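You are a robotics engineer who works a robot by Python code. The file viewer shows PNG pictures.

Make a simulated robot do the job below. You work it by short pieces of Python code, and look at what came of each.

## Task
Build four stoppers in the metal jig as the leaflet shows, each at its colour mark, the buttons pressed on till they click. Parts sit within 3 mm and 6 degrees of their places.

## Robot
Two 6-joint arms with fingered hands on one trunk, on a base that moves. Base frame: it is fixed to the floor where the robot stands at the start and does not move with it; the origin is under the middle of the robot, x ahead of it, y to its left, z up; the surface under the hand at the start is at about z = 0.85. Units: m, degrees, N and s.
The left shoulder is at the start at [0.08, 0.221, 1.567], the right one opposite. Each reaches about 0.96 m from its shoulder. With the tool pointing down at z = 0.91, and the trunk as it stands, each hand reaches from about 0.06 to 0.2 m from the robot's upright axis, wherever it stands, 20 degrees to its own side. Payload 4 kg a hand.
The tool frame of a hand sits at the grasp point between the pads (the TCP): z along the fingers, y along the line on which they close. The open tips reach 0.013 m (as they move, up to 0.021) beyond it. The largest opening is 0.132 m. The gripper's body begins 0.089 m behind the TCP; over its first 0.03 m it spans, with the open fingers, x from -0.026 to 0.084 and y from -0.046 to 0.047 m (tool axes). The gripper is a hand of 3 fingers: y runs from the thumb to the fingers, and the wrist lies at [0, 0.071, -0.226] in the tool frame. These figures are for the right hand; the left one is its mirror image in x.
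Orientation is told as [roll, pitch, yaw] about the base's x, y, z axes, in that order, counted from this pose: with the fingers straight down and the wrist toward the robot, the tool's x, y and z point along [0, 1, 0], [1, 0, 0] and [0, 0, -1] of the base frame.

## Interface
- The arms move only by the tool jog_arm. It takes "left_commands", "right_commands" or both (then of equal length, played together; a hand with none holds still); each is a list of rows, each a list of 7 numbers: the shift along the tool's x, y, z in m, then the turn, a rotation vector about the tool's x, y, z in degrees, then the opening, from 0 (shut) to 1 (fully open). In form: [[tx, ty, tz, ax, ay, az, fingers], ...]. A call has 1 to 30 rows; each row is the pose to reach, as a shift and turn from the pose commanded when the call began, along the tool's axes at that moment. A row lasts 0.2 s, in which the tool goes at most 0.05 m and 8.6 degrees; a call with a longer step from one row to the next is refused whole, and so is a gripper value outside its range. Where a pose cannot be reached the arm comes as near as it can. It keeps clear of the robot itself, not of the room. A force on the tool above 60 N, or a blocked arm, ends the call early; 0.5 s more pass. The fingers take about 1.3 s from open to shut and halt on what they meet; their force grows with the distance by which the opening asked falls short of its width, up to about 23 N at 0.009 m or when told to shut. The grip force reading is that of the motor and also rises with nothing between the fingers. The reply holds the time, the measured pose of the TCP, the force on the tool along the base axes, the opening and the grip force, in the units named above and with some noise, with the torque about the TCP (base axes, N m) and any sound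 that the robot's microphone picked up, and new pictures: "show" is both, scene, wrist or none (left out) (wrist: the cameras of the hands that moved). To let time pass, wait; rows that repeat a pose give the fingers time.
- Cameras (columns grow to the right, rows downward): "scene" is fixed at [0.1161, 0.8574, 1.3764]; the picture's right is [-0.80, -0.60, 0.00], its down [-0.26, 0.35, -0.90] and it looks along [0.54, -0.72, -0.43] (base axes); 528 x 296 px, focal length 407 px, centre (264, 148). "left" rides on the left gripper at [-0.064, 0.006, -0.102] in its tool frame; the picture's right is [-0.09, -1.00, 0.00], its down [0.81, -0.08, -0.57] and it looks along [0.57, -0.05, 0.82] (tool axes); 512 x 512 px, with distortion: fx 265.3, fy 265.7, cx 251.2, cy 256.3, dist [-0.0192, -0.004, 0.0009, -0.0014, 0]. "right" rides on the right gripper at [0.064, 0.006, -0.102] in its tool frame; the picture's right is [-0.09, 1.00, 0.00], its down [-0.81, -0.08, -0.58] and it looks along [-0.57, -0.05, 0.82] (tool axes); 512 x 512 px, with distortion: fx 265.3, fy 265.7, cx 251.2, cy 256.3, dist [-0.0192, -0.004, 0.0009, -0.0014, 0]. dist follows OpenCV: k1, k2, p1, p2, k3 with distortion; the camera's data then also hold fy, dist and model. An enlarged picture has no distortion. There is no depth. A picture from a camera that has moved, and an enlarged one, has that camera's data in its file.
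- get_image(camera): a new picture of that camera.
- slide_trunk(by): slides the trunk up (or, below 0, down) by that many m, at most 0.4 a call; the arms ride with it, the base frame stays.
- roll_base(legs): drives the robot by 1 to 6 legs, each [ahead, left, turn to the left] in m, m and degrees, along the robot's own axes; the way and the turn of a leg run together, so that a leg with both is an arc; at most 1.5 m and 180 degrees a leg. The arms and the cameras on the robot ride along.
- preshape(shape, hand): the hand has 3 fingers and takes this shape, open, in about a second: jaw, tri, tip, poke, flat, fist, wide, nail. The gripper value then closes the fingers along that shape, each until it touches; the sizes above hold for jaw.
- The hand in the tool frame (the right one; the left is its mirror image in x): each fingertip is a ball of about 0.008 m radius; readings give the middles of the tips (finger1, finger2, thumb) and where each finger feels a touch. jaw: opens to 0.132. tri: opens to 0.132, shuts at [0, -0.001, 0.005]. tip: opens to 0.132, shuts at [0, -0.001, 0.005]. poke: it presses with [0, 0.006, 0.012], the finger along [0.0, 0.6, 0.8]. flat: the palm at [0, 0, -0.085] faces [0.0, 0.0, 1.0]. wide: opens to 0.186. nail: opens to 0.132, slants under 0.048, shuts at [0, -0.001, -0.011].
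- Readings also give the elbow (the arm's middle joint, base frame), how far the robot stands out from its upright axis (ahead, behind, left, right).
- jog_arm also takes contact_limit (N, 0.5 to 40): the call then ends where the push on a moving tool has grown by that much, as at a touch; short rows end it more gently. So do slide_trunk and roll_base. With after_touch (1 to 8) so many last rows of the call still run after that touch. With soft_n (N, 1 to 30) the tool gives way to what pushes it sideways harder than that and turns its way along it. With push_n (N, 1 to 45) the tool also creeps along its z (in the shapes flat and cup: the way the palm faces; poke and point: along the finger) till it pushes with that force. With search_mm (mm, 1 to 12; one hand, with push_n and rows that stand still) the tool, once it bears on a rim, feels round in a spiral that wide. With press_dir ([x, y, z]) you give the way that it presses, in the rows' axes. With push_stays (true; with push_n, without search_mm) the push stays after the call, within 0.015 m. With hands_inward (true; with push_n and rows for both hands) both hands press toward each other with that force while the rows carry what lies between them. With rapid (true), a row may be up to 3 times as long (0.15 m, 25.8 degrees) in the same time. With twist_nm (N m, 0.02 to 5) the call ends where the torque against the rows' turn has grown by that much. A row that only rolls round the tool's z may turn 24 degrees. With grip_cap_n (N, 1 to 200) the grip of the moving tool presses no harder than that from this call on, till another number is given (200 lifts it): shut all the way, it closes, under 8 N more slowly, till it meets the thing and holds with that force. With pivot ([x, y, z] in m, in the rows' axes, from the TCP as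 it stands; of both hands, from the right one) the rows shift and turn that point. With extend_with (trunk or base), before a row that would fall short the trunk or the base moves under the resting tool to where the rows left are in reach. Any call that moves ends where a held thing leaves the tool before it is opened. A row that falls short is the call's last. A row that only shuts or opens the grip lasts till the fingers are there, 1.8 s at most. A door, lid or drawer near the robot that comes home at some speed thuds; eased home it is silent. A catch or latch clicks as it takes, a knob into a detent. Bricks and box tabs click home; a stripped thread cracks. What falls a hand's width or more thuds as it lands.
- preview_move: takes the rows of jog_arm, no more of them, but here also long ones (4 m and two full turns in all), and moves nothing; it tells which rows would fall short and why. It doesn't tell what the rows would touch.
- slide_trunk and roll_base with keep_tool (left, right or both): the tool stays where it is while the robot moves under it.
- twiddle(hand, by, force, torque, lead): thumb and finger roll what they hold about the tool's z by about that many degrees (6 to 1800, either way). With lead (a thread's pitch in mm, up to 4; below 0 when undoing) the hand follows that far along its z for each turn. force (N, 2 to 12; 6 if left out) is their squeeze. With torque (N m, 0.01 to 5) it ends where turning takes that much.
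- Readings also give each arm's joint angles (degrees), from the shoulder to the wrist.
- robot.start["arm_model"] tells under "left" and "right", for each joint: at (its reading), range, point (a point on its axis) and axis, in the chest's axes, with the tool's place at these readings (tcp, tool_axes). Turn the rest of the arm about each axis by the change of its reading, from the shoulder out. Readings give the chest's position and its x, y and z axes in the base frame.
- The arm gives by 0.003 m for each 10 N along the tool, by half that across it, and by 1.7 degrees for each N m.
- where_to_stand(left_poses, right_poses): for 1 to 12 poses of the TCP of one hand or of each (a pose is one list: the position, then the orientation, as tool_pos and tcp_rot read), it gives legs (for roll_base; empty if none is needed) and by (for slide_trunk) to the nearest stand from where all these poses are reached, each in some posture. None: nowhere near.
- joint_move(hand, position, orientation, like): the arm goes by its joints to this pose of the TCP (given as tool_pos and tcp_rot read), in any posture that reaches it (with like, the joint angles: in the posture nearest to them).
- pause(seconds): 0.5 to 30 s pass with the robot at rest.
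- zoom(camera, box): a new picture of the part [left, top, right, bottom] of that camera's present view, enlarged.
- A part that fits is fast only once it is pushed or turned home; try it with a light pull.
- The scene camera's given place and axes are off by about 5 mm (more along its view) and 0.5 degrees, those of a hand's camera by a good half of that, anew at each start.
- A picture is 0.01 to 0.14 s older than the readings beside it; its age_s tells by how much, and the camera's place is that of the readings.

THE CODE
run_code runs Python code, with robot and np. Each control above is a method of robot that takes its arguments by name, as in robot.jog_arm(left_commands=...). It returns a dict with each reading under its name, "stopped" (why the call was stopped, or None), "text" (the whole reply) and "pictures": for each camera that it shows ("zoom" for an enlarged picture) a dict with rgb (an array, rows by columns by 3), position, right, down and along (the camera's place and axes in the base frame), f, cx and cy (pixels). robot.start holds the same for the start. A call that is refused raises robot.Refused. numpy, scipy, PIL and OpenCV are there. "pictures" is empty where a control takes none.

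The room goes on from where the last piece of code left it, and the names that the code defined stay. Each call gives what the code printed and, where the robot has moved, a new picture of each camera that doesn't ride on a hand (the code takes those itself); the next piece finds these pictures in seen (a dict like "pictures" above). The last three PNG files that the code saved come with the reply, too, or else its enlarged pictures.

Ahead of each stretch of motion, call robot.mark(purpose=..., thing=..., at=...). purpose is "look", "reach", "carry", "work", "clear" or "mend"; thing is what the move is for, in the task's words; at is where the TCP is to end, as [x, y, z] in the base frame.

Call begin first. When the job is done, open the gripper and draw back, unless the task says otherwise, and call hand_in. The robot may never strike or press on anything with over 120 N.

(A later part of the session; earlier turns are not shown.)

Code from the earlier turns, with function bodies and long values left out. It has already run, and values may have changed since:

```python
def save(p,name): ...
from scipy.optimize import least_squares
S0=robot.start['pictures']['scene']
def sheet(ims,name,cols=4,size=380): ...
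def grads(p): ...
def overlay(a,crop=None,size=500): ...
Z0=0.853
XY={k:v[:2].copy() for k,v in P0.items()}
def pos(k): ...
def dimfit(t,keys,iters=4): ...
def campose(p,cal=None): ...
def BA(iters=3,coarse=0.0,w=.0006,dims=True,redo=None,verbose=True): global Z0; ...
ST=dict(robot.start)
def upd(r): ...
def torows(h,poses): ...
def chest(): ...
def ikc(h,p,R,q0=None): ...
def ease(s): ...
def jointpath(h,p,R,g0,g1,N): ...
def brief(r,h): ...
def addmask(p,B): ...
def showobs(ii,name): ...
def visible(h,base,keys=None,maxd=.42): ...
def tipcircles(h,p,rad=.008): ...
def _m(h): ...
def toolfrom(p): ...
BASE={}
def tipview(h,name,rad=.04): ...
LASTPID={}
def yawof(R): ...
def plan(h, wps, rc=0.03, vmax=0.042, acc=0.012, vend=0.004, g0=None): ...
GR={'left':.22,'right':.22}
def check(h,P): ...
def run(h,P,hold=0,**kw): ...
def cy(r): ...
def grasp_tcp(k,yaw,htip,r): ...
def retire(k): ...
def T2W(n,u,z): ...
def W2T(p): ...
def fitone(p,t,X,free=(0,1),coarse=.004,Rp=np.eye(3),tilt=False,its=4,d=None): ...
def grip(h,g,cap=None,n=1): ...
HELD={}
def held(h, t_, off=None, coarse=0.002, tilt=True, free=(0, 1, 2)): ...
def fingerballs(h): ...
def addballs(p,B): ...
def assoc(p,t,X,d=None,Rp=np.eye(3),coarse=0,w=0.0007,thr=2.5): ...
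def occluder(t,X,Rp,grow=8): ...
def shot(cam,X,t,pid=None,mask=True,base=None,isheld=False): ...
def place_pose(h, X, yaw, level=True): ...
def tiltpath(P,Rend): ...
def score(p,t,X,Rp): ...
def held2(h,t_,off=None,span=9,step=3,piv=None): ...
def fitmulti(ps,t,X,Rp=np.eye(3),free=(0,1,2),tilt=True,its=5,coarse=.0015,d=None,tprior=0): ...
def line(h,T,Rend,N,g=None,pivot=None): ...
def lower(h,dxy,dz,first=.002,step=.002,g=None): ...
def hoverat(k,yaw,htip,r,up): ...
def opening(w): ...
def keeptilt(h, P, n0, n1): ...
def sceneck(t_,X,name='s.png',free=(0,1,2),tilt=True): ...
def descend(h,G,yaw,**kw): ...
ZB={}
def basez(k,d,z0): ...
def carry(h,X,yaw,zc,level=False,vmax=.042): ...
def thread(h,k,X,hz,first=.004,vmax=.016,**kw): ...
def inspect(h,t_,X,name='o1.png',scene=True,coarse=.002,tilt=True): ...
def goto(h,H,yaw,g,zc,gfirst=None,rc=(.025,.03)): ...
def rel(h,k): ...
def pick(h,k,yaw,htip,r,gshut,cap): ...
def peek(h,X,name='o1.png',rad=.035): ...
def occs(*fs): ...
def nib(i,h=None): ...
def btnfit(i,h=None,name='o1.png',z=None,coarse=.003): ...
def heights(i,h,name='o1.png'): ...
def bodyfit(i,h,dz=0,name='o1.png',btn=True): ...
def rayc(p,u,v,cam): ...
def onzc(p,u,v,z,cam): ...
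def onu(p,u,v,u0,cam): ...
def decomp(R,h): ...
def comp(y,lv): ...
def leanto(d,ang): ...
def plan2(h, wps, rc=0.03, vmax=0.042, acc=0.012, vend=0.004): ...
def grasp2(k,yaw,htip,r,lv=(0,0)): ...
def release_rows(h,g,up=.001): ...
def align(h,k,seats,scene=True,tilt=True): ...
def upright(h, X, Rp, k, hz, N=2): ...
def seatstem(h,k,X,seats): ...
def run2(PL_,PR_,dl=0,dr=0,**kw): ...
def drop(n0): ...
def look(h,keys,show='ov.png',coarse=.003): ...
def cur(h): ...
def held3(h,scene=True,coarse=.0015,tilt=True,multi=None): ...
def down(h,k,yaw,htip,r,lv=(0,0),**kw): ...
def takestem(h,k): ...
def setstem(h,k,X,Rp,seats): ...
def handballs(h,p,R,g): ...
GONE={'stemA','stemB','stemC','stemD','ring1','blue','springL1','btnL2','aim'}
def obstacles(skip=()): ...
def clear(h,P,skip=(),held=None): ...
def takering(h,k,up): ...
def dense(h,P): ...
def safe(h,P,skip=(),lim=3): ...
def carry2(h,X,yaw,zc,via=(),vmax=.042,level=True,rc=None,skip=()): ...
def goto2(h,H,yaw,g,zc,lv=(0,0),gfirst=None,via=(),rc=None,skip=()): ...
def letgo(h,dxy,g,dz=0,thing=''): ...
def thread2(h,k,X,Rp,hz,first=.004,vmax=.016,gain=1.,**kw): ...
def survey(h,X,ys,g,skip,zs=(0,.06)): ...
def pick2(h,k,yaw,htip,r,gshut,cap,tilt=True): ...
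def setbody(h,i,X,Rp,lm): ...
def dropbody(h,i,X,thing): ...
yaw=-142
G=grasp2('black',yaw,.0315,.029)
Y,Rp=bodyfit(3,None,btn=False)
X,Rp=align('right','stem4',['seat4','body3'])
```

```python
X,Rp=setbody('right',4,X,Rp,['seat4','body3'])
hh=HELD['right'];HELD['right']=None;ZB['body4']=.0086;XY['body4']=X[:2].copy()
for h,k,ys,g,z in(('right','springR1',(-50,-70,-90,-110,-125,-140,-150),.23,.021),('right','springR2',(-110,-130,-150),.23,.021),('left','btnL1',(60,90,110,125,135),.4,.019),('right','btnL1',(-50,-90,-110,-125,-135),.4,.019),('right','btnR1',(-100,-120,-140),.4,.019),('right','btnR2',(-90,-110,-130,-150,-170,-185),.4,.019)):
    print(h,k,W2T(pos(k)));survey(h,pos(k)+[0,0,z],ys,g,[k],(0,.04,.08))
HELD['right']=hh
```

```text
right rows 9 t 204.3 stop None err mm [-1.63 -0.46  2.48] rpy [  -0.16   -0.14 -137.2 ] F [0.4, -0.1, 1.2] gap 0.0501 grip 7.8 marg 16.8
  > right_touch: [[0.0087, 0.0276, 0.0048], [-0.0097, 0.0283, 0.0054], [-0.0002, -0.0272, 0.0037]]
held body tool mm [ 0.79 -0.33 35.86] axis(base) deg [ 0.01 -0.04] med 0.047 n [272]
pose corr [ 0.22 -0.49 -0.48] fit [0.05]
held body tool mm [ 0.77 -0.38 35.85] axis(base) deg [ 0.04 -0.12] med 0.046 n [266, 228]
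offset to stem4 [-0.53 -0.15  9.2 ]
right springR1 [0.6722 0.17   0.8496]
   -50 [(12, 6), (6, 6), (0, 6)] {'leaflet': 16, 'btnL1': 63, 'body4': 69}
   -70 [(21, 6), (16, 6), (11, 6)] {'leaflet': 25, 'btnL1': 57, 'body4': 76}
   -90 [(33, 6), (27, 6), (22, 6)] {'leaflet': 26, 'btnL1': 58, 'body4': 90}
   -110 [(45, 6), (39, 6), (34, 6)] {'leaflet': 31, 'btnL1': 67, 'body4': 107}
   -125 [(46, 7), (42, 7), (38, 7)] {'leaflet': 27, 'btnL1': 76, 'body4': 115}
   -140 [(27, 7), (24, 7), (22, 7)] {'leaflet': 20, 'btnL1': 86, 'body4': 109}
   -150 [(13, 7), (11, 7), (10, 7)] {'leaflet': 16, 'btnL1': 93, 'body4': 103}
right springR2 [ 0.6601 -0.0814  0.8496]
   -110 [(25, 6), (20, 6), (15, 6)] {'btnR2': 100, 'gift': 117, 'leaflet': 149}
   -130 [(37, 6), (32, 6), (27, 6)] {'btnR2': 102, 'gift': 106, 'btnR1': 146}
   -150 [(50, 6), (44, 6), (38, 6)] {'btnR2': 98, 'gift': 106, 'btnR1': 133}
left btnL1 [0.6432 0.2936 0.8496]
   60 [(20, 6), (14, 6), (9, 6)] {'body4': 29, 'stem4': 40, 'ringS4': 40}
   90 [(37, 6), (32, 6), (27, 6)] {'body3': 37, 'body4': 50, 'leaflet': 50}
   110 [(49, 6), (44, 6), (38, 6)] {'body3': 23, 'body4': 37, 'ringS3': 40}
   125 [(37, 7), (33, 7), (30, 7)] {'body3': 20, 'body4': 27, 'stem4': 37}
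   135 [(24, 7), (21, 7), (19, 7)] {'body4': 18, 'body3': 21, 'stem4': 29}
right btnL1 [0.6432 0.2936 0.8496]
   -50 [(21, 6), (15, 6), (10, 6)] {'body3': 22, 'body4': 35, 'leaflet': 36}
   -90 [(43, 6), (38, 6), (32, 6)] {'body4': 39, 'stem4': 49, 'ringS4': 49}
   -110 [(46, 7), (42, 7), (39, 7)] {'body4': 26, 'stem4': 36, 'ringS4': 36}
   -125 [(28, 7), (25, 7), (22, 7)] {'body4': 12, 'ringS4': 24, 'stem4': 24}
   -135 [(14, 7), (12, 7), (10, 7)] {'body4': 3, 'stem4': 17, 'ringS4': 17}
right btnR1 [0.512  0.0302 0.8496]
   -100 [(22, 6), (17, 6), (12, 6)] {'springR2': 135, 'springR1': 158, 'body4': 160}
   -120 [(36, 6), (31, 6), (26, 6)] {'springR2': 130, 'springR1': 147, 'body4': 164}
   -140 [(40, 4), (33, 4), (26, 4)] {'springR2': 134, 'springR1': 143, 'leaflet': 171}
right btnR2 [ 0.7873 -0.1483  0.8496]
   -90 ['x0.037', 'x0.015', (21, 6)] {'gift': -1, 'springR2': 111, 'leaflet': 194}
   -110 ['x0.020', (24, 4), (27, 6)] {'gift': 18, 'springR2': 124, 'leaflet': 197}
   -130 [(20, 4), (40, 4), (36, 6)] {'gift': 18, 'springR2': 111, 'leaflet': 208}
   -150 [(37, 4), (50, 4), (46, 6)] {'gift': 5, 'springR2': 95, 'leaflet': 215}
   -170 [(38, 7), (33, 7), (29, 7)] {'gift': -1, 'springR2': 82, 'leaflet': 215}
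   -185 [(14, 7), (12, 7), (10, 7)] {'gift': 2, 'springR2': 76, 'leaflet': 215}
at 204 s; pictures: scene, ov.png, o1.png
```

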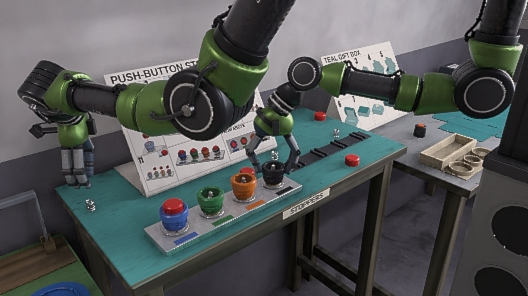

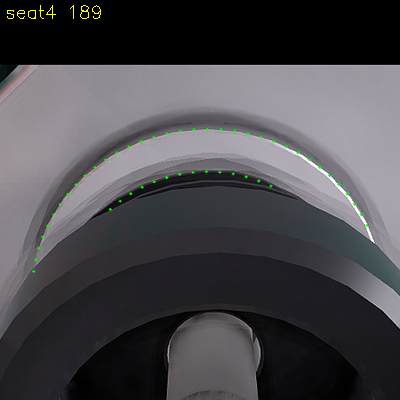

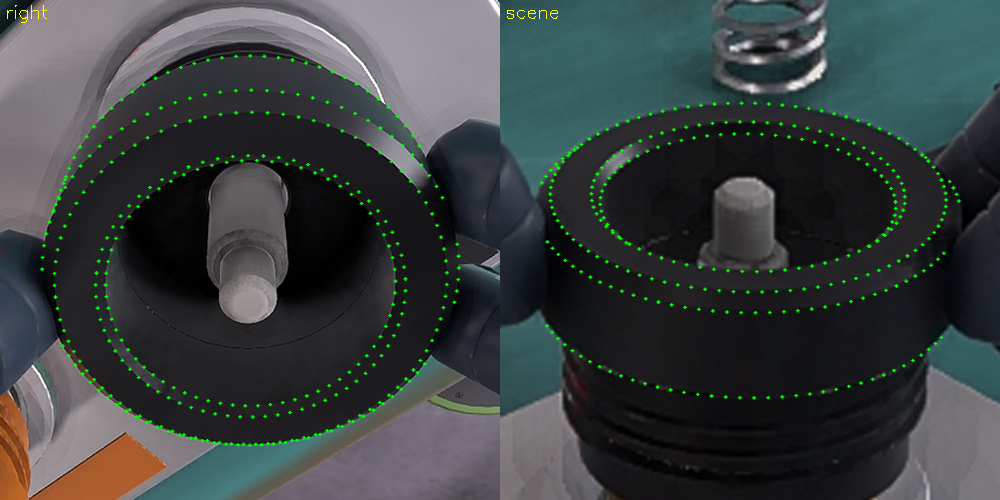

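```python
dropbody('right',4,X,'black body')
look('left',['springL2'],show='o2.png',coarse=.003);rel('left','springL2')
G=grasp2('springL2',130,.016,.009);t,R=cur('left')
PL_=safe('left',plan2('left',[(np.r_[G[:2],G[2]+.02],None,None,None),(G,130,None,[0,0])],rc=.005,vmax=.016,vend=.002,acc=.008),['springL2'])
yawR=-124;H=grasp2('springR1',yawR,.016,.009)+[0,0,.035];t,R=cur('right')
PR_=safe('right',plan2('right',[(np.r_[t[:2],Z0+.10],None,None,None),(np.r_[H[:2],Z0+.095],yawR,opening(.030),[0,0]),(H,None,None,None)],rc=[.015,.025]),['body4'])
robot.mark(purpose='reach',thing='second spring',at=G.tolist())
run2(PL_,PR_,dl=max(0,len(PR_)-len(PL_)))
look('left',['springL2']);rel('left','springL2')
Y,Rp=bodyfit(4,None,btn=False);XY['body4']=Y[:2].copy()
```

```text
right t 205.6 stop None F [0.1, -0.1, 0.6] gap 0.0695 grip 0.0 tips [[0.0122, 0.0432, 0.0069], [-0.0115, 0.043, 0.0048], [0.0003, -0.0436, 0.004]]
pose corr [-0.5   0.38 -0.13] fit [0.16]
springL2 in tool mm [-0.75  1.75 80.16]
clearance {'leaflet': 73, 'body1': 161, 'btn1': 169}
clearance {'body3': 18, 'springR1': 25, 'stem4': 28}
left rows 9 t 208.0 stop None err mm [ 1.42 -0.75  0.43] rpy [ -0.27   0.03 129.83] F [0.4, 0.6, 0.0] gap 0.029 marg 43.3
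right rows 9 t 208.0 stop None err mm [ 1.26 -1.35  1.07] rpy [   0.04   -0.27 -124.1 ] F [0.3, -1.1, -0.4] gap 0.0313 marg 17.6
pose corr [-1.23  1.41  0.67] fit [0.16]
springL2 in tool mm [-0.94  2.46 21.3 ]
body 4 from seat mm [-0.37 -0.79  8.6 ] tilt [0.1 0. ] med 0.088
at 208 s; pictures: scene, o2.png, ov.png, o1.png
```

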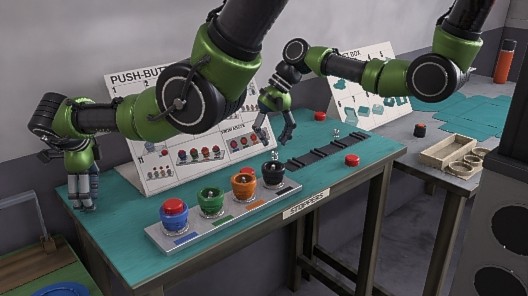

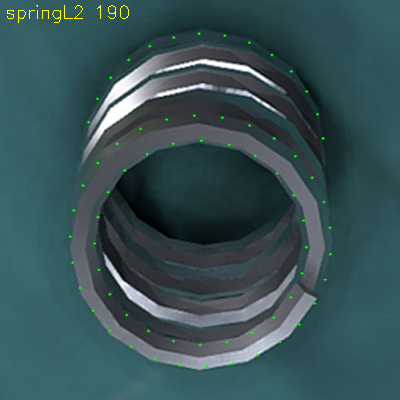

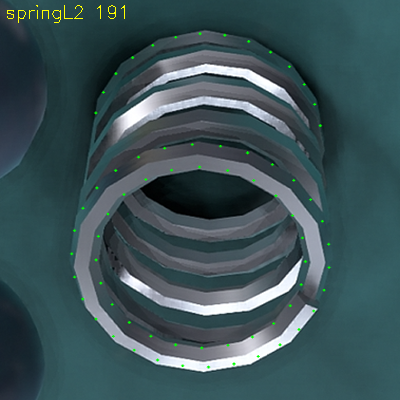

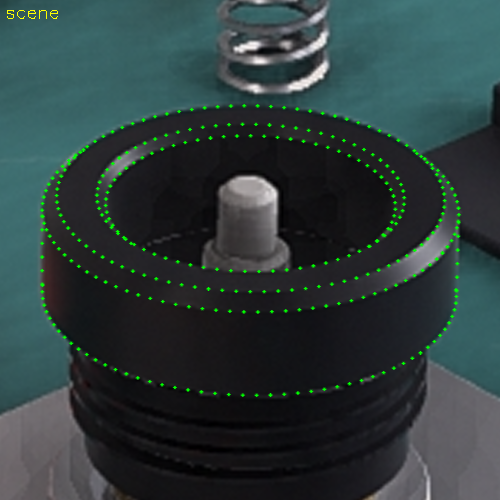

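```python
ims=[]
for i in(2,3,4):
    Y,im=nib(i);ims.append(('nib%d'%i,im));XY['stem%d'%i]=(Y[:2]+XY['stem%d'%i])/2;print(XY['stem%d'%i]-XY['seat%d'%i])
sheet(ims,'o2.png',3,450)
def takespring(h,k):
    grip(h,0,4);t,R=cur(h);HELD[h]=('spring',R.T@(pos(k)-t)*[0,0,1]+[0,.0008,0],R.T);retire(k);GONE.add(k)
    assert .007<ST[h+'_finger_gap']<.016
takespring('left','springL2')
robot.mark(purpose='carry',thing='second spring',at=(pos('stem2')+[0,0,.064]).tolist())
carry2('left',pos('stem2')+[0,0,.058],128,Z0+.115,level=False,vmax=.038,via=[(T2W(.67,.575,Z0+.115),None,None,None)])
X,Rp=align('left','stem2',['body2'],tilt=False)
```

```text
nib shift [-0.16  0.19  0.  ] to body [ 0.23 -0.21] 0.15428436006414745 87
[-0.0003  0.0004]
nib shift [-0.47  0.26  0.  ] to body [-0.24  0.72] 0.15763228352904712 80
[-0.0003  0.001 ]
nib shift [ 0.52 -0.7   0.  ] to body [ 0.78 -0.41] 0.23166339358590093 87
[ 0.0002 -0.0008]
left t 209.4 stop None F [0.1, 0.5, -0.3] gap 0.0107 grip 3.8 tips [[-0.0123, 0.0128, 0.0045], [0.0111, 0.0131, 0.0052], [0.0005, -0.0144, 0.0042]]
  > left_touch: [[-0.0078, 0.0084, 0.0048], [0.0072, 0.0085, 0.0049], [-0.0005, -0.0077, 0.0041]]
clearance {'stem2': 8, 'body2': 9, 'btn1': 37}
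left rows 14 t 212.7 stop None err mm [ 0.21 -0.2   2.3 ] rpy [  0.04  -0.03 128.03] F [0.4, 0.0, 0.5] gap 0.0107 grip 4.1 marg 30.3
  > left_touch: [[-0.0081, 0.0082, 0.0046], [0.006, 0.0077, 0.0059], [-0.0012, -0.0083, 0.0038]]
held spring tool mm [ 1.07  0.54 23.  ] axis(base) deg [0.28 0.15] med 0.126 n [41]
pose corr [0.63 0.58 0.14] fit [0.05]
held spring tool mm [ 0.45  0.56 21.7 ] axis(base) deg [0.28 0.15] med 0.107 n [45, 14]
offset to stem2 [ 0.6  -1.48 59.86]
at 213 s; pictures: scene, o2.png, ov.png, o1.png
```

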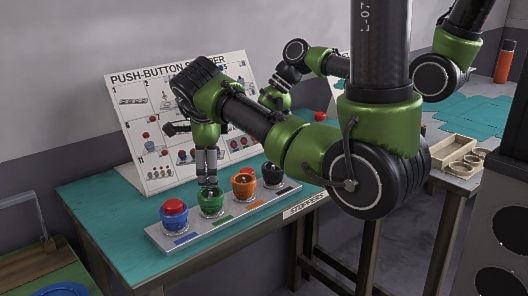

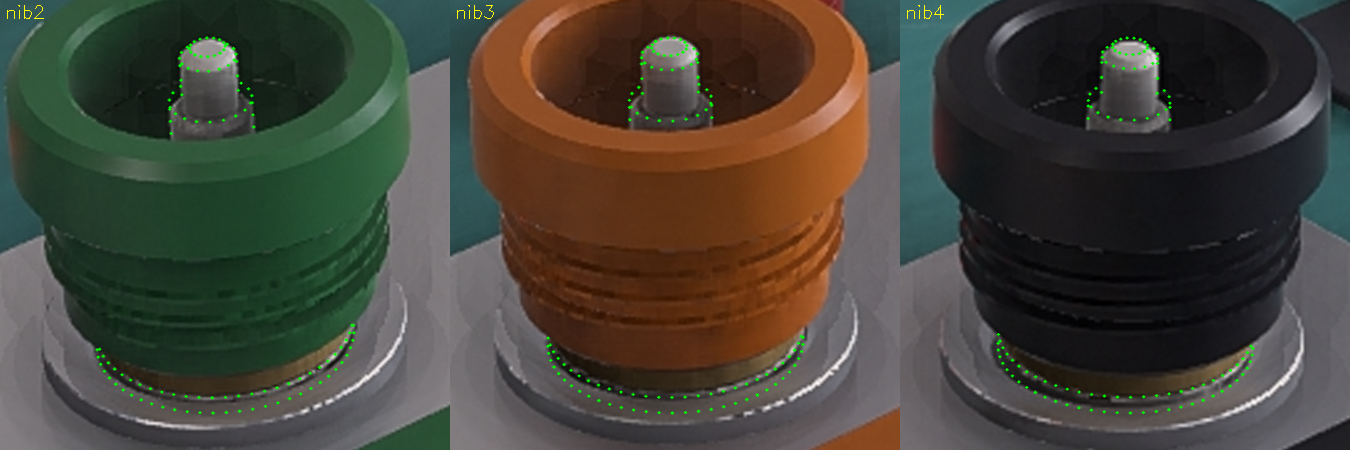

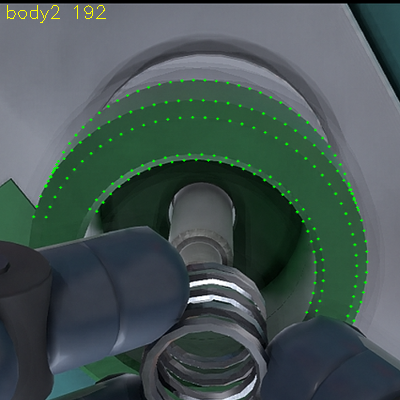

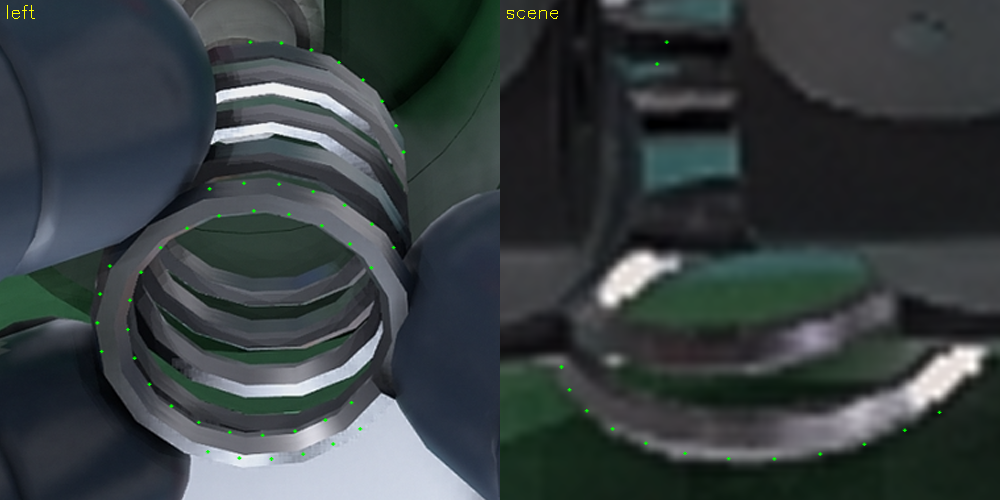

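```python
thread('left','stem2',X,.0432,first=.004,vmax=.005,contact_limit=2.5)
X,Rp=align('left','stem2',['body2'],tilt=False)
```

```text
left rows 4 t 214.0 stop None err mm [ 0.6   2.1  -1.56] rpy [  0.07   0.   127.93] F [-0.1, -0.4, -0.3] gap 0.0107 grip 3.5 marg 32.9
  > left_touch: [[-0.0082, 0.0085, 0.0051], [0.0063, 0.0092, 0.0055], [-0.0004, -0.0079, 0.0042]]
held spring tool mm [ 0.1   0.54 20.77] axis(base) deg [0.29 0.19] med 0.124 n [46]
pose corr [-0.7   1.27 -0.21] fit [0.05]
held spring tool mm [ 0.31  0.56 21.16] axis(base) deg [0.29 0.19] med 0.097 n [45, 10]
offset to stem2 [-0.5   2.32 43.05]
at 214 s; pictures: scene, ov.png, o1.png
```

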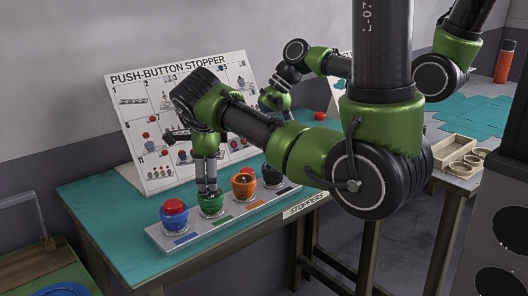

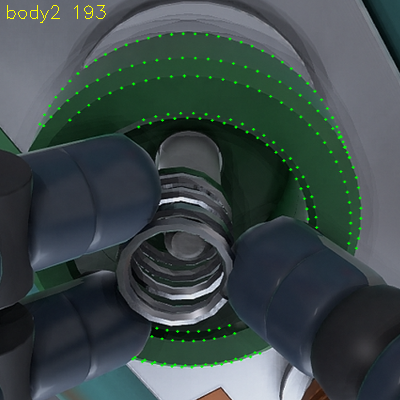

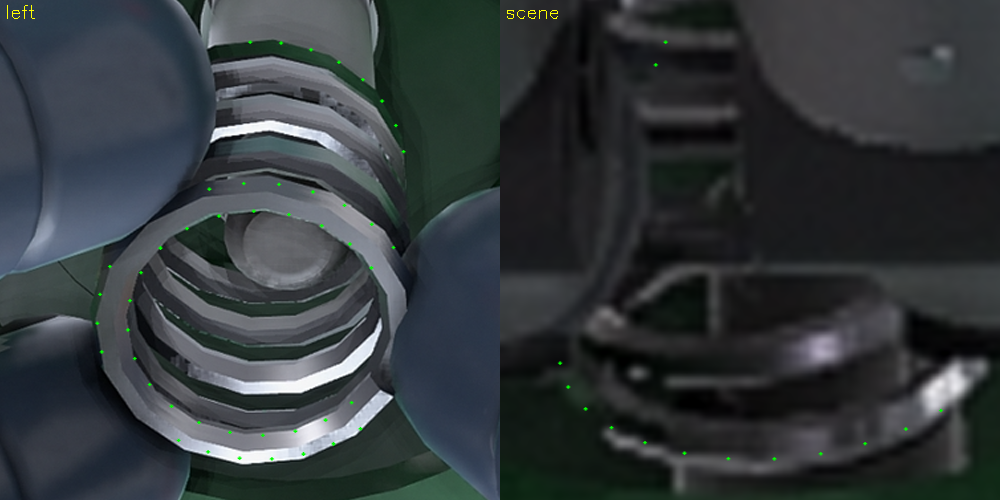

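```python
def nudge(h,d):
    t,R=cur(h);return run(h,[(t+np.array(d),R,GR[h])])
e=X-pos('stem2');nudge('left',[-e[0]*.85,-e[1]*.85,0])
X,Rp=align('left','stem2',['body2'],tilt=False)
```

```text
left rows 1 t 214.7 stop None err mm [-0.47  0.49  0.37] rpy [  0.08  -0.09 128.03] F [0.4, 0.5, -0.9] gap 0.0107 grip 4.2 marg 35.0
  > left_touch: [[-0.0076, 0.0079, 0.0042], [0.006, 0.009, 0.0052], [-0.0009, -0.0083, 0.0044]]
held spring tool mm [ 0.06  0.54 20.7 ] axis(base) deg [0.36 0.12] med 0.122 n [45]
pose corr [0.22 0.06 0.95] fit [0.04]
held spring tool mm [ 0.47  0.55 21.53] axis(base) deg [0.36 0.12] med 0.097 n [44, 12]
offset to stem2 [-0.65  0.21 42.02]
at 215 s; pictures: scene, ov.png, o1.png
```

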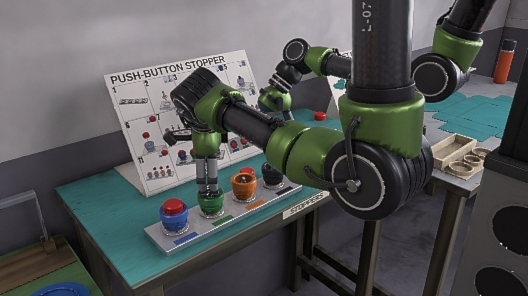

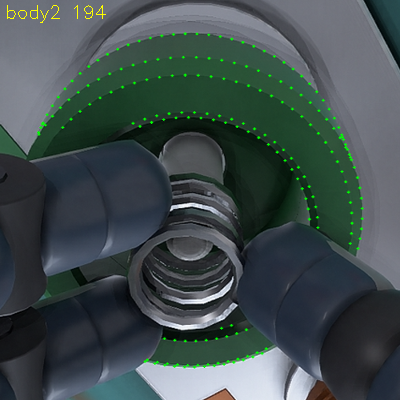

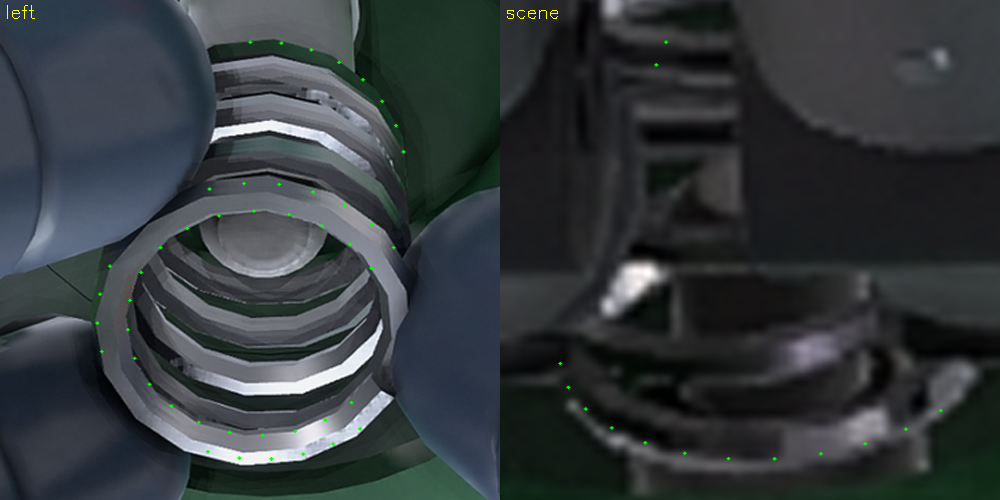

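```python
def dropspring(h,i,thing,up=.002):
    t,R=cur(h);robot.mark(purpose='clear',thing=thing,at=(t+[0,0,.02]).tolist())
    run(h,[(t+[0,0,up],R,.15),(t+[0,0,up+.004],R,.17)]);HELD[h]=None;peek(h,pos('stem%d'%i)+[0,0,.04])
dropspring('left',2,'second spring')
```

```text
left rows 2 t 215.8 stop None err mm [-2.27 -0.14  0.68] rpy [  0.05  -0.07 127.97] F [-0.3, -0.7, 0.2] gap 0.0211 grip 0.1 marg 34.1
at 216 s; pictures: scene, o1.png
```

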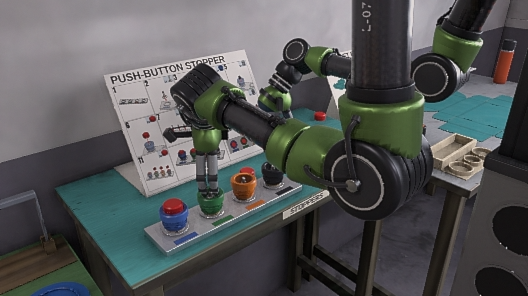

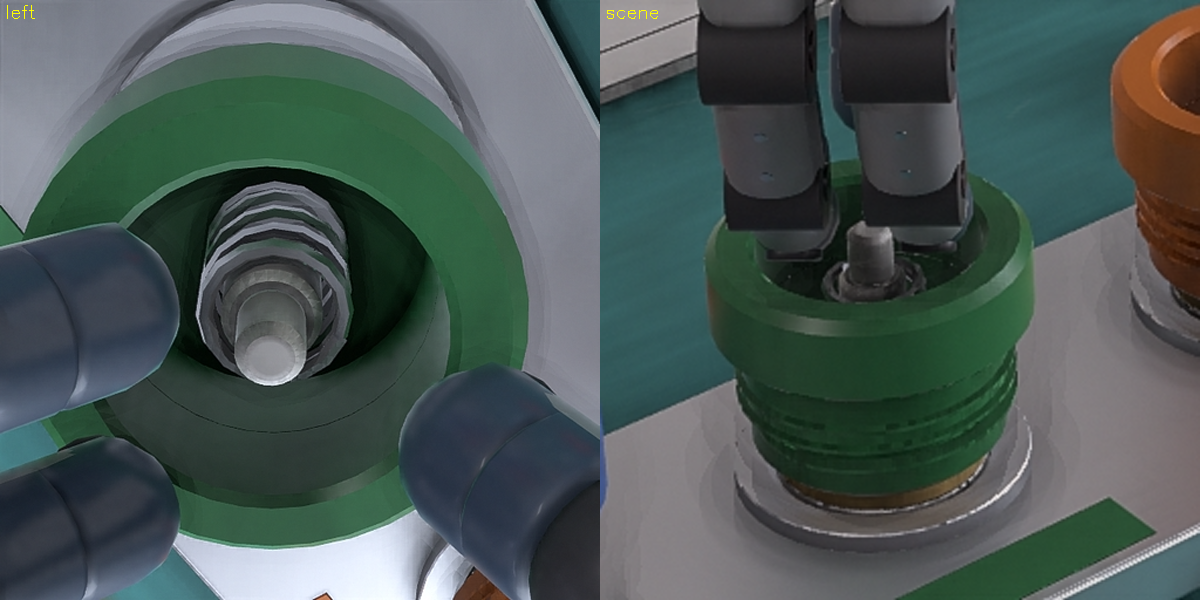

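```python
look('right',['springR1'],show='o2.png',coarse=.004);rel('right','springR1')
t,R=cur('left');PK=T2W(.745,.66,.985)
PL_=safe('left',plan2('left',[(np.r_[t[:2],Z0+.125],None,None,None),(PK,130,.4,[0,0])],rc=.02),['body2','stem2'])
G=grasp2('springR1',yawR,.016,.009);t,R=cur('right')
PR_=safe('right',plan2('right',[(np.r_[G[:2],G[2]+.018],None,None,None),(G,yawR,None,[0,0])],rc=.005,vmax=.014,vend=.002,acc=.008),['springR1'])
robot.mark(purpose='reach',thing='third spring',at=G.tolist())
run2(PL_,PR_,dr=max(0,len(PL_)-len(PR_)))
look('right',['springR1']);rel('right','springR1')
```

```text
pose corr [-0.31 -0.82 -0.23] fit [0.09]
springR1 in tool mm [-1.93  0.37 55.71]
clearance {'body1': 38, 'btn1': 39, 'body3': 46}
clearance {'leaflet': 31, 'btnL1': 66, 'body4': 109}
left rows 11 t 218.5 stop None err mm [ 2.29  1.85 -1.43] rpy [  0.05  -0.19 129.88] F [-0.2, 0.3, -0.6] gap 0.0506 marg 29.1
right rows 11 t 218.5 stop None err mm [ 1.7   0.6  -0.26] rpy [  -0.02    0.12 -124.03] F [-0.3, -0.2, 0.4] gap 0.0313 marg 41.6
pose corr [0.06 0.25 0.03] fit [0.12]
springR1 in tool mm [-0.24  3.27 20.75]
at 218 s; pictures: scene, o2.png, ov.png
```

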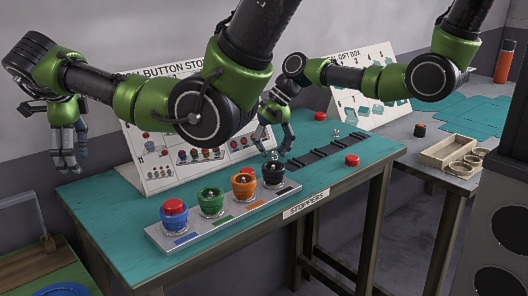

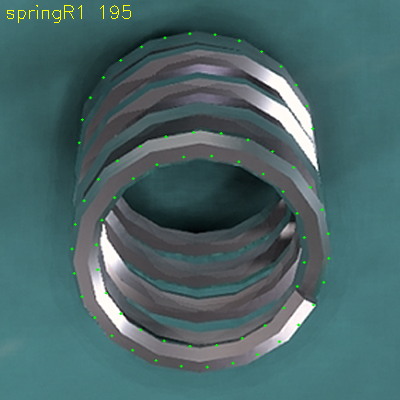

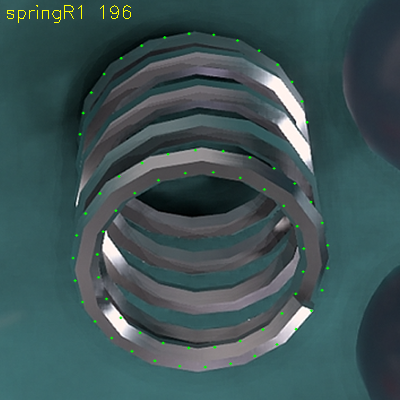

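```python
def takespring(h,k):
    t,R=cur(h);v=R.T@(pos(k)-t);b=[float(v[0])*.8,float(v[1]-.0012)*.8,0,0,0,0]
    rows=[b+[GR[h]],b+[0]] if np.hypot(b[0],b[1])>.0009 else [[0]*7]
    r=upd(robot.jog_arm(**{h+'_commands':rows},grip_cap_n=4));GR[h]=0;brief(r,h);print([l for l in r['text'].split('\n') if 'touch' in l])
    t,R=cur(h);HELD[h]=('spring',np.array([0,.0008,v[2]]),R.T);retire(k);GONE.add(k)
    assert .007<ST[h+'_finger_gap']<.016
takespring('right','springR1')
robot.mark(purpose='carry',thing='third spring',at=(pos('stem3')+[0,0,.064]).tolist())
carry2('right',pos('stem3')+[0,0,.058],-122,Z0+.108,level=False,vmax=.036)
X,Rp=align('right','stem3',['body3','body4'],tilt=False)
```

```text
right t 220.1 stop None pos [0.6938, 0.0278, 0.8719] rot [0.1, 0.2, -124.0] F [-0.1, -0.2, 0.9] gap 0.0096 grip 3.7 tips [[0.0119, 0.0129, 0.0049], [-0.0123, 0.0164, 0.0057], [0.0, -0.0136, 0.0047]]
['right_touch: [[0.0077, 0.0095, 0.0051], [-0.0071, 0.0116, 0.0056], [-0.0012, -0.0067, 0.0043]]']
clearance {'stem3': 8, 'body3': 9, 'body4': 25}
right rows 12 t 223.5 stop None err mm [-2.52  0.79  0.58] rpy [   0.04    0.32 -121.84] F [0.7, 0.9, -0.4] gap 0.0086 grip 4.1 marg 24.1
  > right_touch: [[0.0073, 0.0085, 0.0042], [-0.0087, 0.0099, 0.0051], [-0.0016, -0.0061, 0.0047]]
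held spring tool mm [-1.44  2.13 24.81] axis(base) deg [-0.04 -0.11] med 0.105 n [37]
pose corr [ 1.11 -0.71 -0.11] fit [0.04, 0.06]
held spring tool mm [-0.58  2.17 23.47] axis(base) deg [-0.04 -0.11] med 0.131 n [38, 32]
offset to stem3 [-3.66 -1.32 55.43]
at 224 s; pictures: scene, ov.png, o1.png
```

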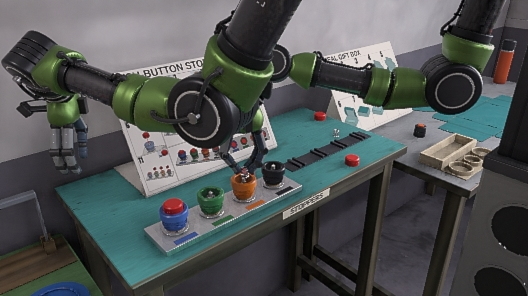

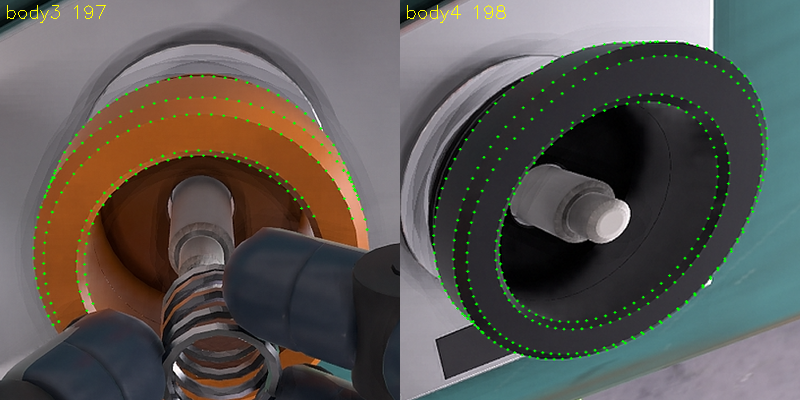

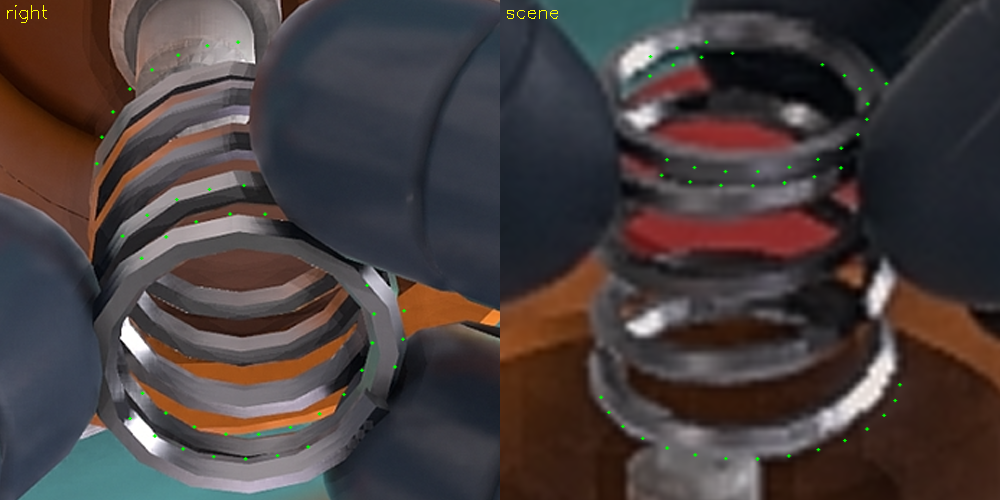

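```python
def springfit(h,k,z=.0215):
    t,R=cur(h);pid=LASTPID[h][0];X0=t+R@np.array([0,.001,z]);HELD[h]=None
    p=shot(h,X0,'spring',pid,base=BASE[h]);q=shot('scene',X0,'spring','scene0',base=S0);addballs(q,fingerballs(h));best=None
    for dx in(-1.5,-.75,0,.75,1.5):
        for dy in(-1,0,1,2):
            try: X,Rp,A,med=fitmulti([p],'spring',X0+R@np.array([dx,dy,0])/1000,free=(0,1),tilt=False,coarse=0,its=3)
            except Exception: continue
            s=score(p,'spring',X,Rp)+score(q,'spring',X,Rp)
            if best is None or s>best[0]: best=(s,X)
    X=best[1];HELD[h]=('spring',R.T@(X-t),R.T);print('spring tool mm',(HELD[h][1]*1000).round(2),'offset to',k,((X-pos(k))*1000).round(2))
    sheet([(h,overlay(assoc(p,'spring',X))),('scene',overlay(assoc(q,'spring',X)))],'o1.png',2,500);return X
X=springfit('right','stem3')
```

```text
spring tool mm [ 1.01  2.29 21.5 ] offset to stem3 [-2.38 -2.27 57.4 ]
at 224 s; pictures: o1.png
```

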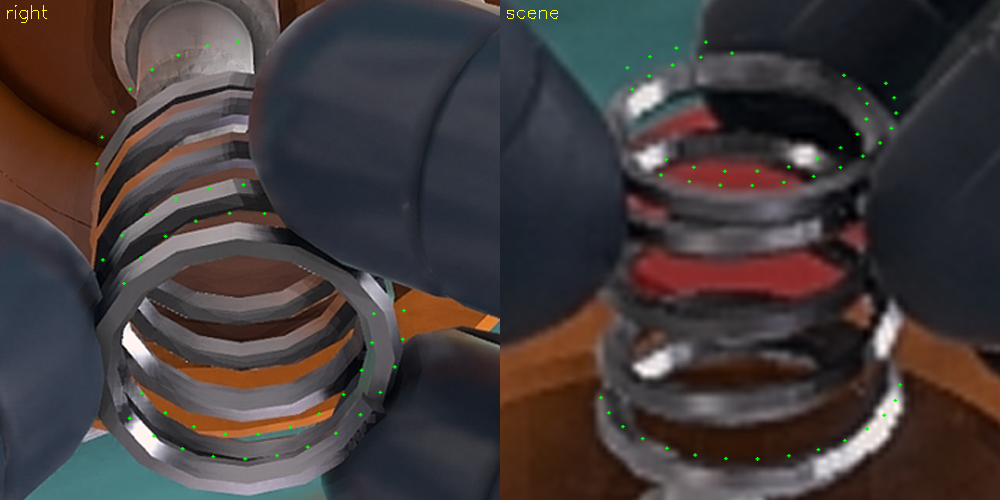

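```python
def touchcentre(h):
    T=np.array(eval([l for l in ST['text'].split('\n') if l.startswith(h+'_touch')][0].split(':')[1]))[:,:2]
    return least_squares(lambda c:np.linalg.norm(T-c,axis=1)*1000-9.3,[0,.001]).x
def springfit(h,k,z=.0215,c=None):
    t,R=cur(h);pid=LASTPID[h][0];c=touchcentre(h) if c is None else c;X0=t+R@np.r_[c,z];HELD[h]=None
    p=shot(h,X0,'spring',pid,base=BASE[h]);q=shot('scene',X0,'spring','scene0',base=S0);addballs(q,fingerballs(h))
    X,Rp,A,med=fitmulti([p],'spring',X0,free=(0,1),tilt=False,coarse=.0006,its=3)
    HELD[h]=('spring',R.T@(X-t),R.T);print('start',np.array(c)*1000,'spring tool mm',(HELD[h][1]*1000).round(2),'offset to',k,((X-pos(k))*1000).round(2))
    sheet([(h,overlay(assoc(p,'spring',X))),('scene',overlay(assoc(q,'spring',X)))],'o1.png',2,500);return X
X=springfit('right','stem3')
```

```text
start [-1.1658  3.6968] spring tool mm [-1.34  3.21 21.5 ] offset to stem3 [-4.86 -1.81 57.4 ]
at 224 s; pictures: o1.png
```

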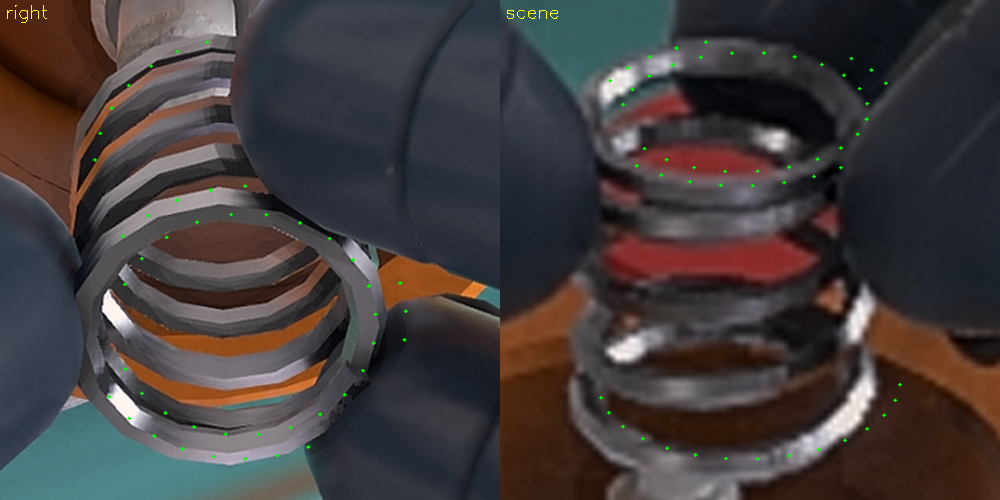

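```python
def springset(h,k,off):
    t,R=cur(h);pid=LASTPID[h][0];X=t+R@np.array(off);HELD[h]=None
    p=shot(h,X,'spring',pid,base=BASE[h]);q=shot('scene',X,'spring','scene0',base=S0);addballs(q,fingerballs(h))
    HELD[h]=('spring',np.array(off),R.T);print('offset to',k,((X-pos(k))*1000).round(2))
    sheet([(h,overlay(assoc(p,'spring',X))),('scene',overlay(assoc(q,'spring',X)))],'o1.png',2,500);return X
off=[-.0013,.002,.0215];X=springset('right','stem3',off)
thread('right','stem3',X,.0435,first=.003,vmax=.005,contact_limit=2.5)
look('right',['body3','body4']);X=springset('right','stem3',off)
```

```text
offset to stem3 [-4.19 -0.8  57.41]
right rows 4 t 224.8 stop None err mm [-0.12 -2.11 -0.19] rpy [  -0.07    0.22 -121.8 ] F [0.9, -0.2, -0.6] gap 0.0086 grip 3.6 marg 25.2
  > right_touch: [[0.0072, 0.0084, 0.0053], [-0.0083, 0.0099, 0.0042], [-0.0006, -0.0062, 0.0053]]
pose corr [ 0.23  0.52 -0.02] fit [0.05, 0.06]
offset to stem3 [-0.55 -1.17 43.86]
at 225 s; pictures: scene, ov.png, o1.png
```

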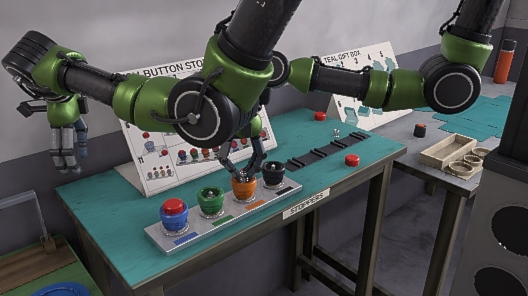

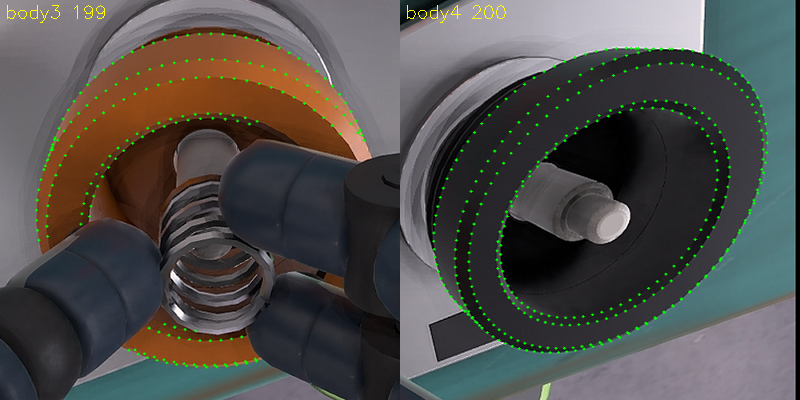

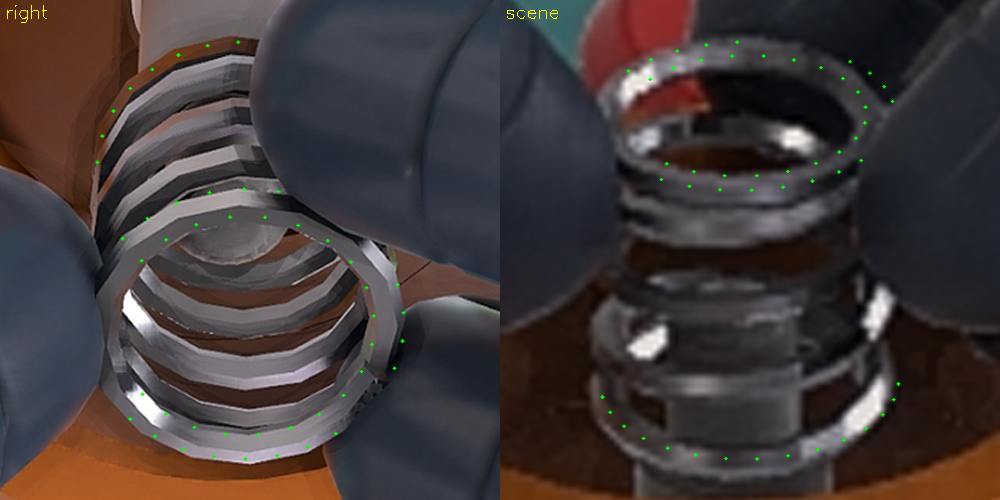

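```python
def dropspring(h,i,thing,d=(0,0,0),up=.0015):
    t,R=cur(h);robot.mark(purpose='clear',thing=thing,at=(t+[0,0,.02]).tolist());T=t+np.array(d)
    run(h,([(T,R,GR[h])]*2 if np.linalg.norm(d)>0 else [])+[(T+[0,0,up],R,.15),(T+[0,0,up+.004],R,.17)]);HELD[h]=None;peek(h,pos('stem%d'%i)+[0,0,.04])
dropspring('right',3,'third spring',(.0003,.0008,-.0007))
```

```text
right rows 4 t 226.2 stop None err mm [-0.41 -1.19 -0.18] rpy [   0.01    0.22 -121.7 ] F [0.2, -0.3, -0.2] gap 0.0205 grip 0.1 marg 25.7
at 226 s; pictures: scene, o1.png
```

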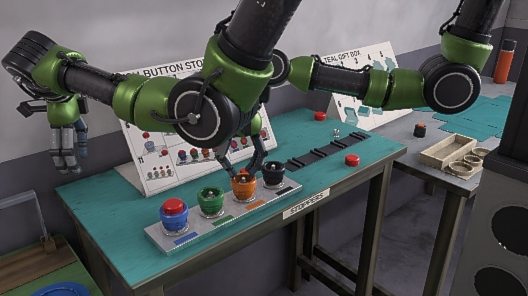

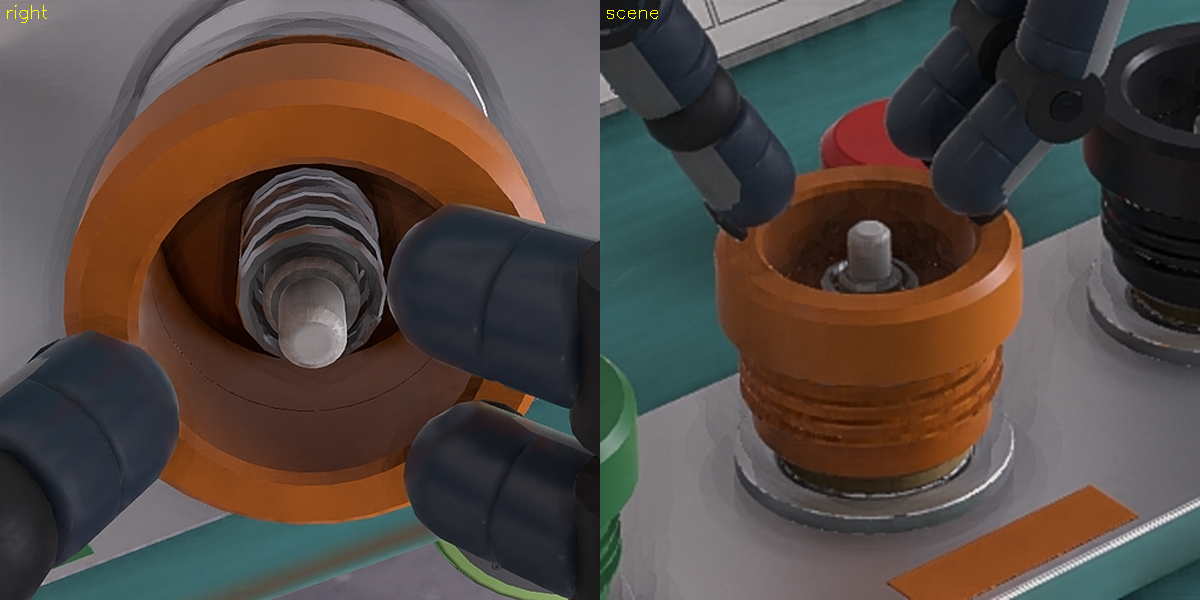

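```python
yaw=-127;G=grasp2('springR2',yaw,.016,.009)
robot.mark(purpose='reach',thing='fourth spring',at=G.tolist())
goto2('right',G+[0,0,.03],yaw,opening(.030),Z0+.104,skip=['body3','stem3'],rc=[.012,.03])
look('right',['springR2'],coarse=.004);rel('right','springR2');save(BASE['right'],'r.png')
```

```text
clearance {'springR2': 21, 'stem4': 25, 'body4': 27}
right rows 16 t 230.4 stop None err mm [-1.3   1.77  0.16] rpy [   0.05   -0.03 -127.13] F [0.0, -0.8, 1.2] gap 0.0285 grip 0.0 marg 19.0
pose corr [-0.08  0.46 -0.31] fit [0.17]
springR2 in tool mm [ 1.96  2.81 51.18]
at 230 s; pictures: scene, ov.png, r.png
```

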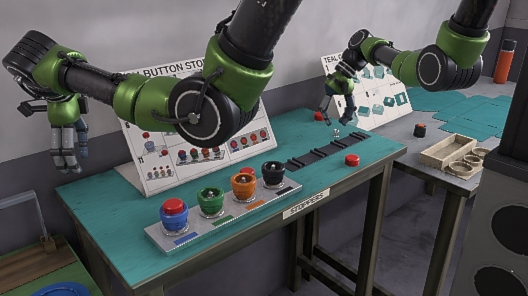

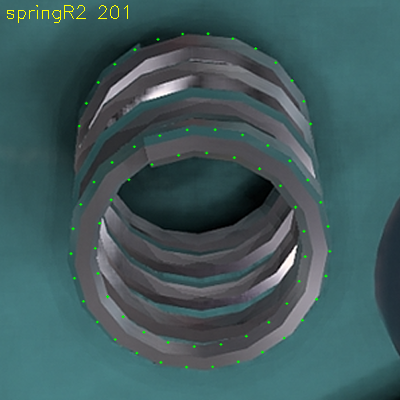

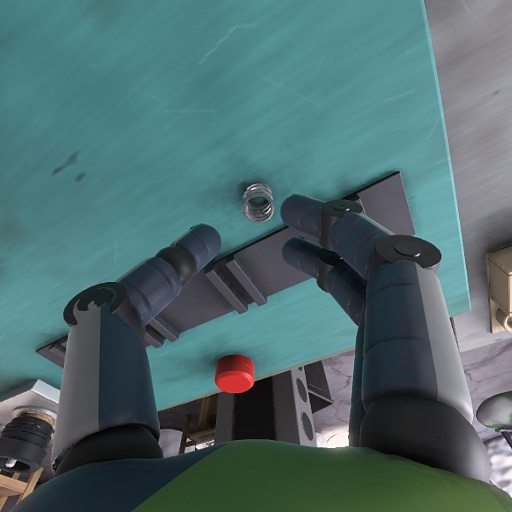

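```python
down('right','springR2',yaw,.016,.009)
look('right',['springR2'],show='o2.png',coarse=.002);v=rel('right','springR2')
assert abs(v[0])<.003 and abs(v[1]-.0015)<.003
takespring('right','springR2');zs=float(v[2])
robot.mark(purpose='carry',thing='fourth spring',at=(pos('stem4')+[0,0,.064]).tolist())
carry2('right',pos('stem4')+[0,0,.059],-127,Z0+.108,level=False,vmax=.04)
look('right',['body4','body3']);c=touchcentre('right');X=springfit('right','stem4',z=zs+.0007,c=c-[0,.001])
```

```text
right rows 4 t 231.6 stop None err mm [2.61 1.23 0.61] rpy [  -0.11    0.01 -127.2 ] F [-0.5, 0.2, 0.2] gap 0.0285 grip 0.1 marg 25.4
pose corr [ 0.48  0.66 -0.24] fit [0.15]
springR2 in tool mm [-0.94  4.01 21.54]
right t 233.3 stop None pos [0.6292, -0.216, 0.8719] rot [-0.1, 0.0, -127.2] F [-0.5, -0.3, -0.7] gap 0.0118 grip 3.3 tips [[0.012, 0.0134, 0.0049], [-0.0111, 0.0119, 0.0055], [-0.0003, -0.0157, 0.0039]]
['right_touch: [[0.0079, 0.0075, 0.0057], [-0.0064, 0.0076, 0.0052], [0.0013, -0.0083, 0.0039]]']
clearance {'stem4': 9, 'body4': 10, 'body3': 43}
right rows 15 t 237.1 stop None err mm [ 0.53  0.75 -0.23] rpy [  -0.03   -0.2  -126.79] F [-0.2, 0.0, -0.1] gap 0.0108 grip 4.0 marg 18.4
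  > right_touch: [[0.0081, 0.007, 0.0043], [-0.0059, 0.0073, 0.0051], [0.0013, -0.0085, 0.0046]]
pose corr [0.76 0.36 0.91] fit [0.04, 0.04]
start [ 0.9717 -0.0951] spring tool mm [ 0.35 -0.24 22.24] offset to stem4 [ 0.67  1.35 57.11]
at 237 s; pictures: scene, o2.png, ov.png, o1.png
```

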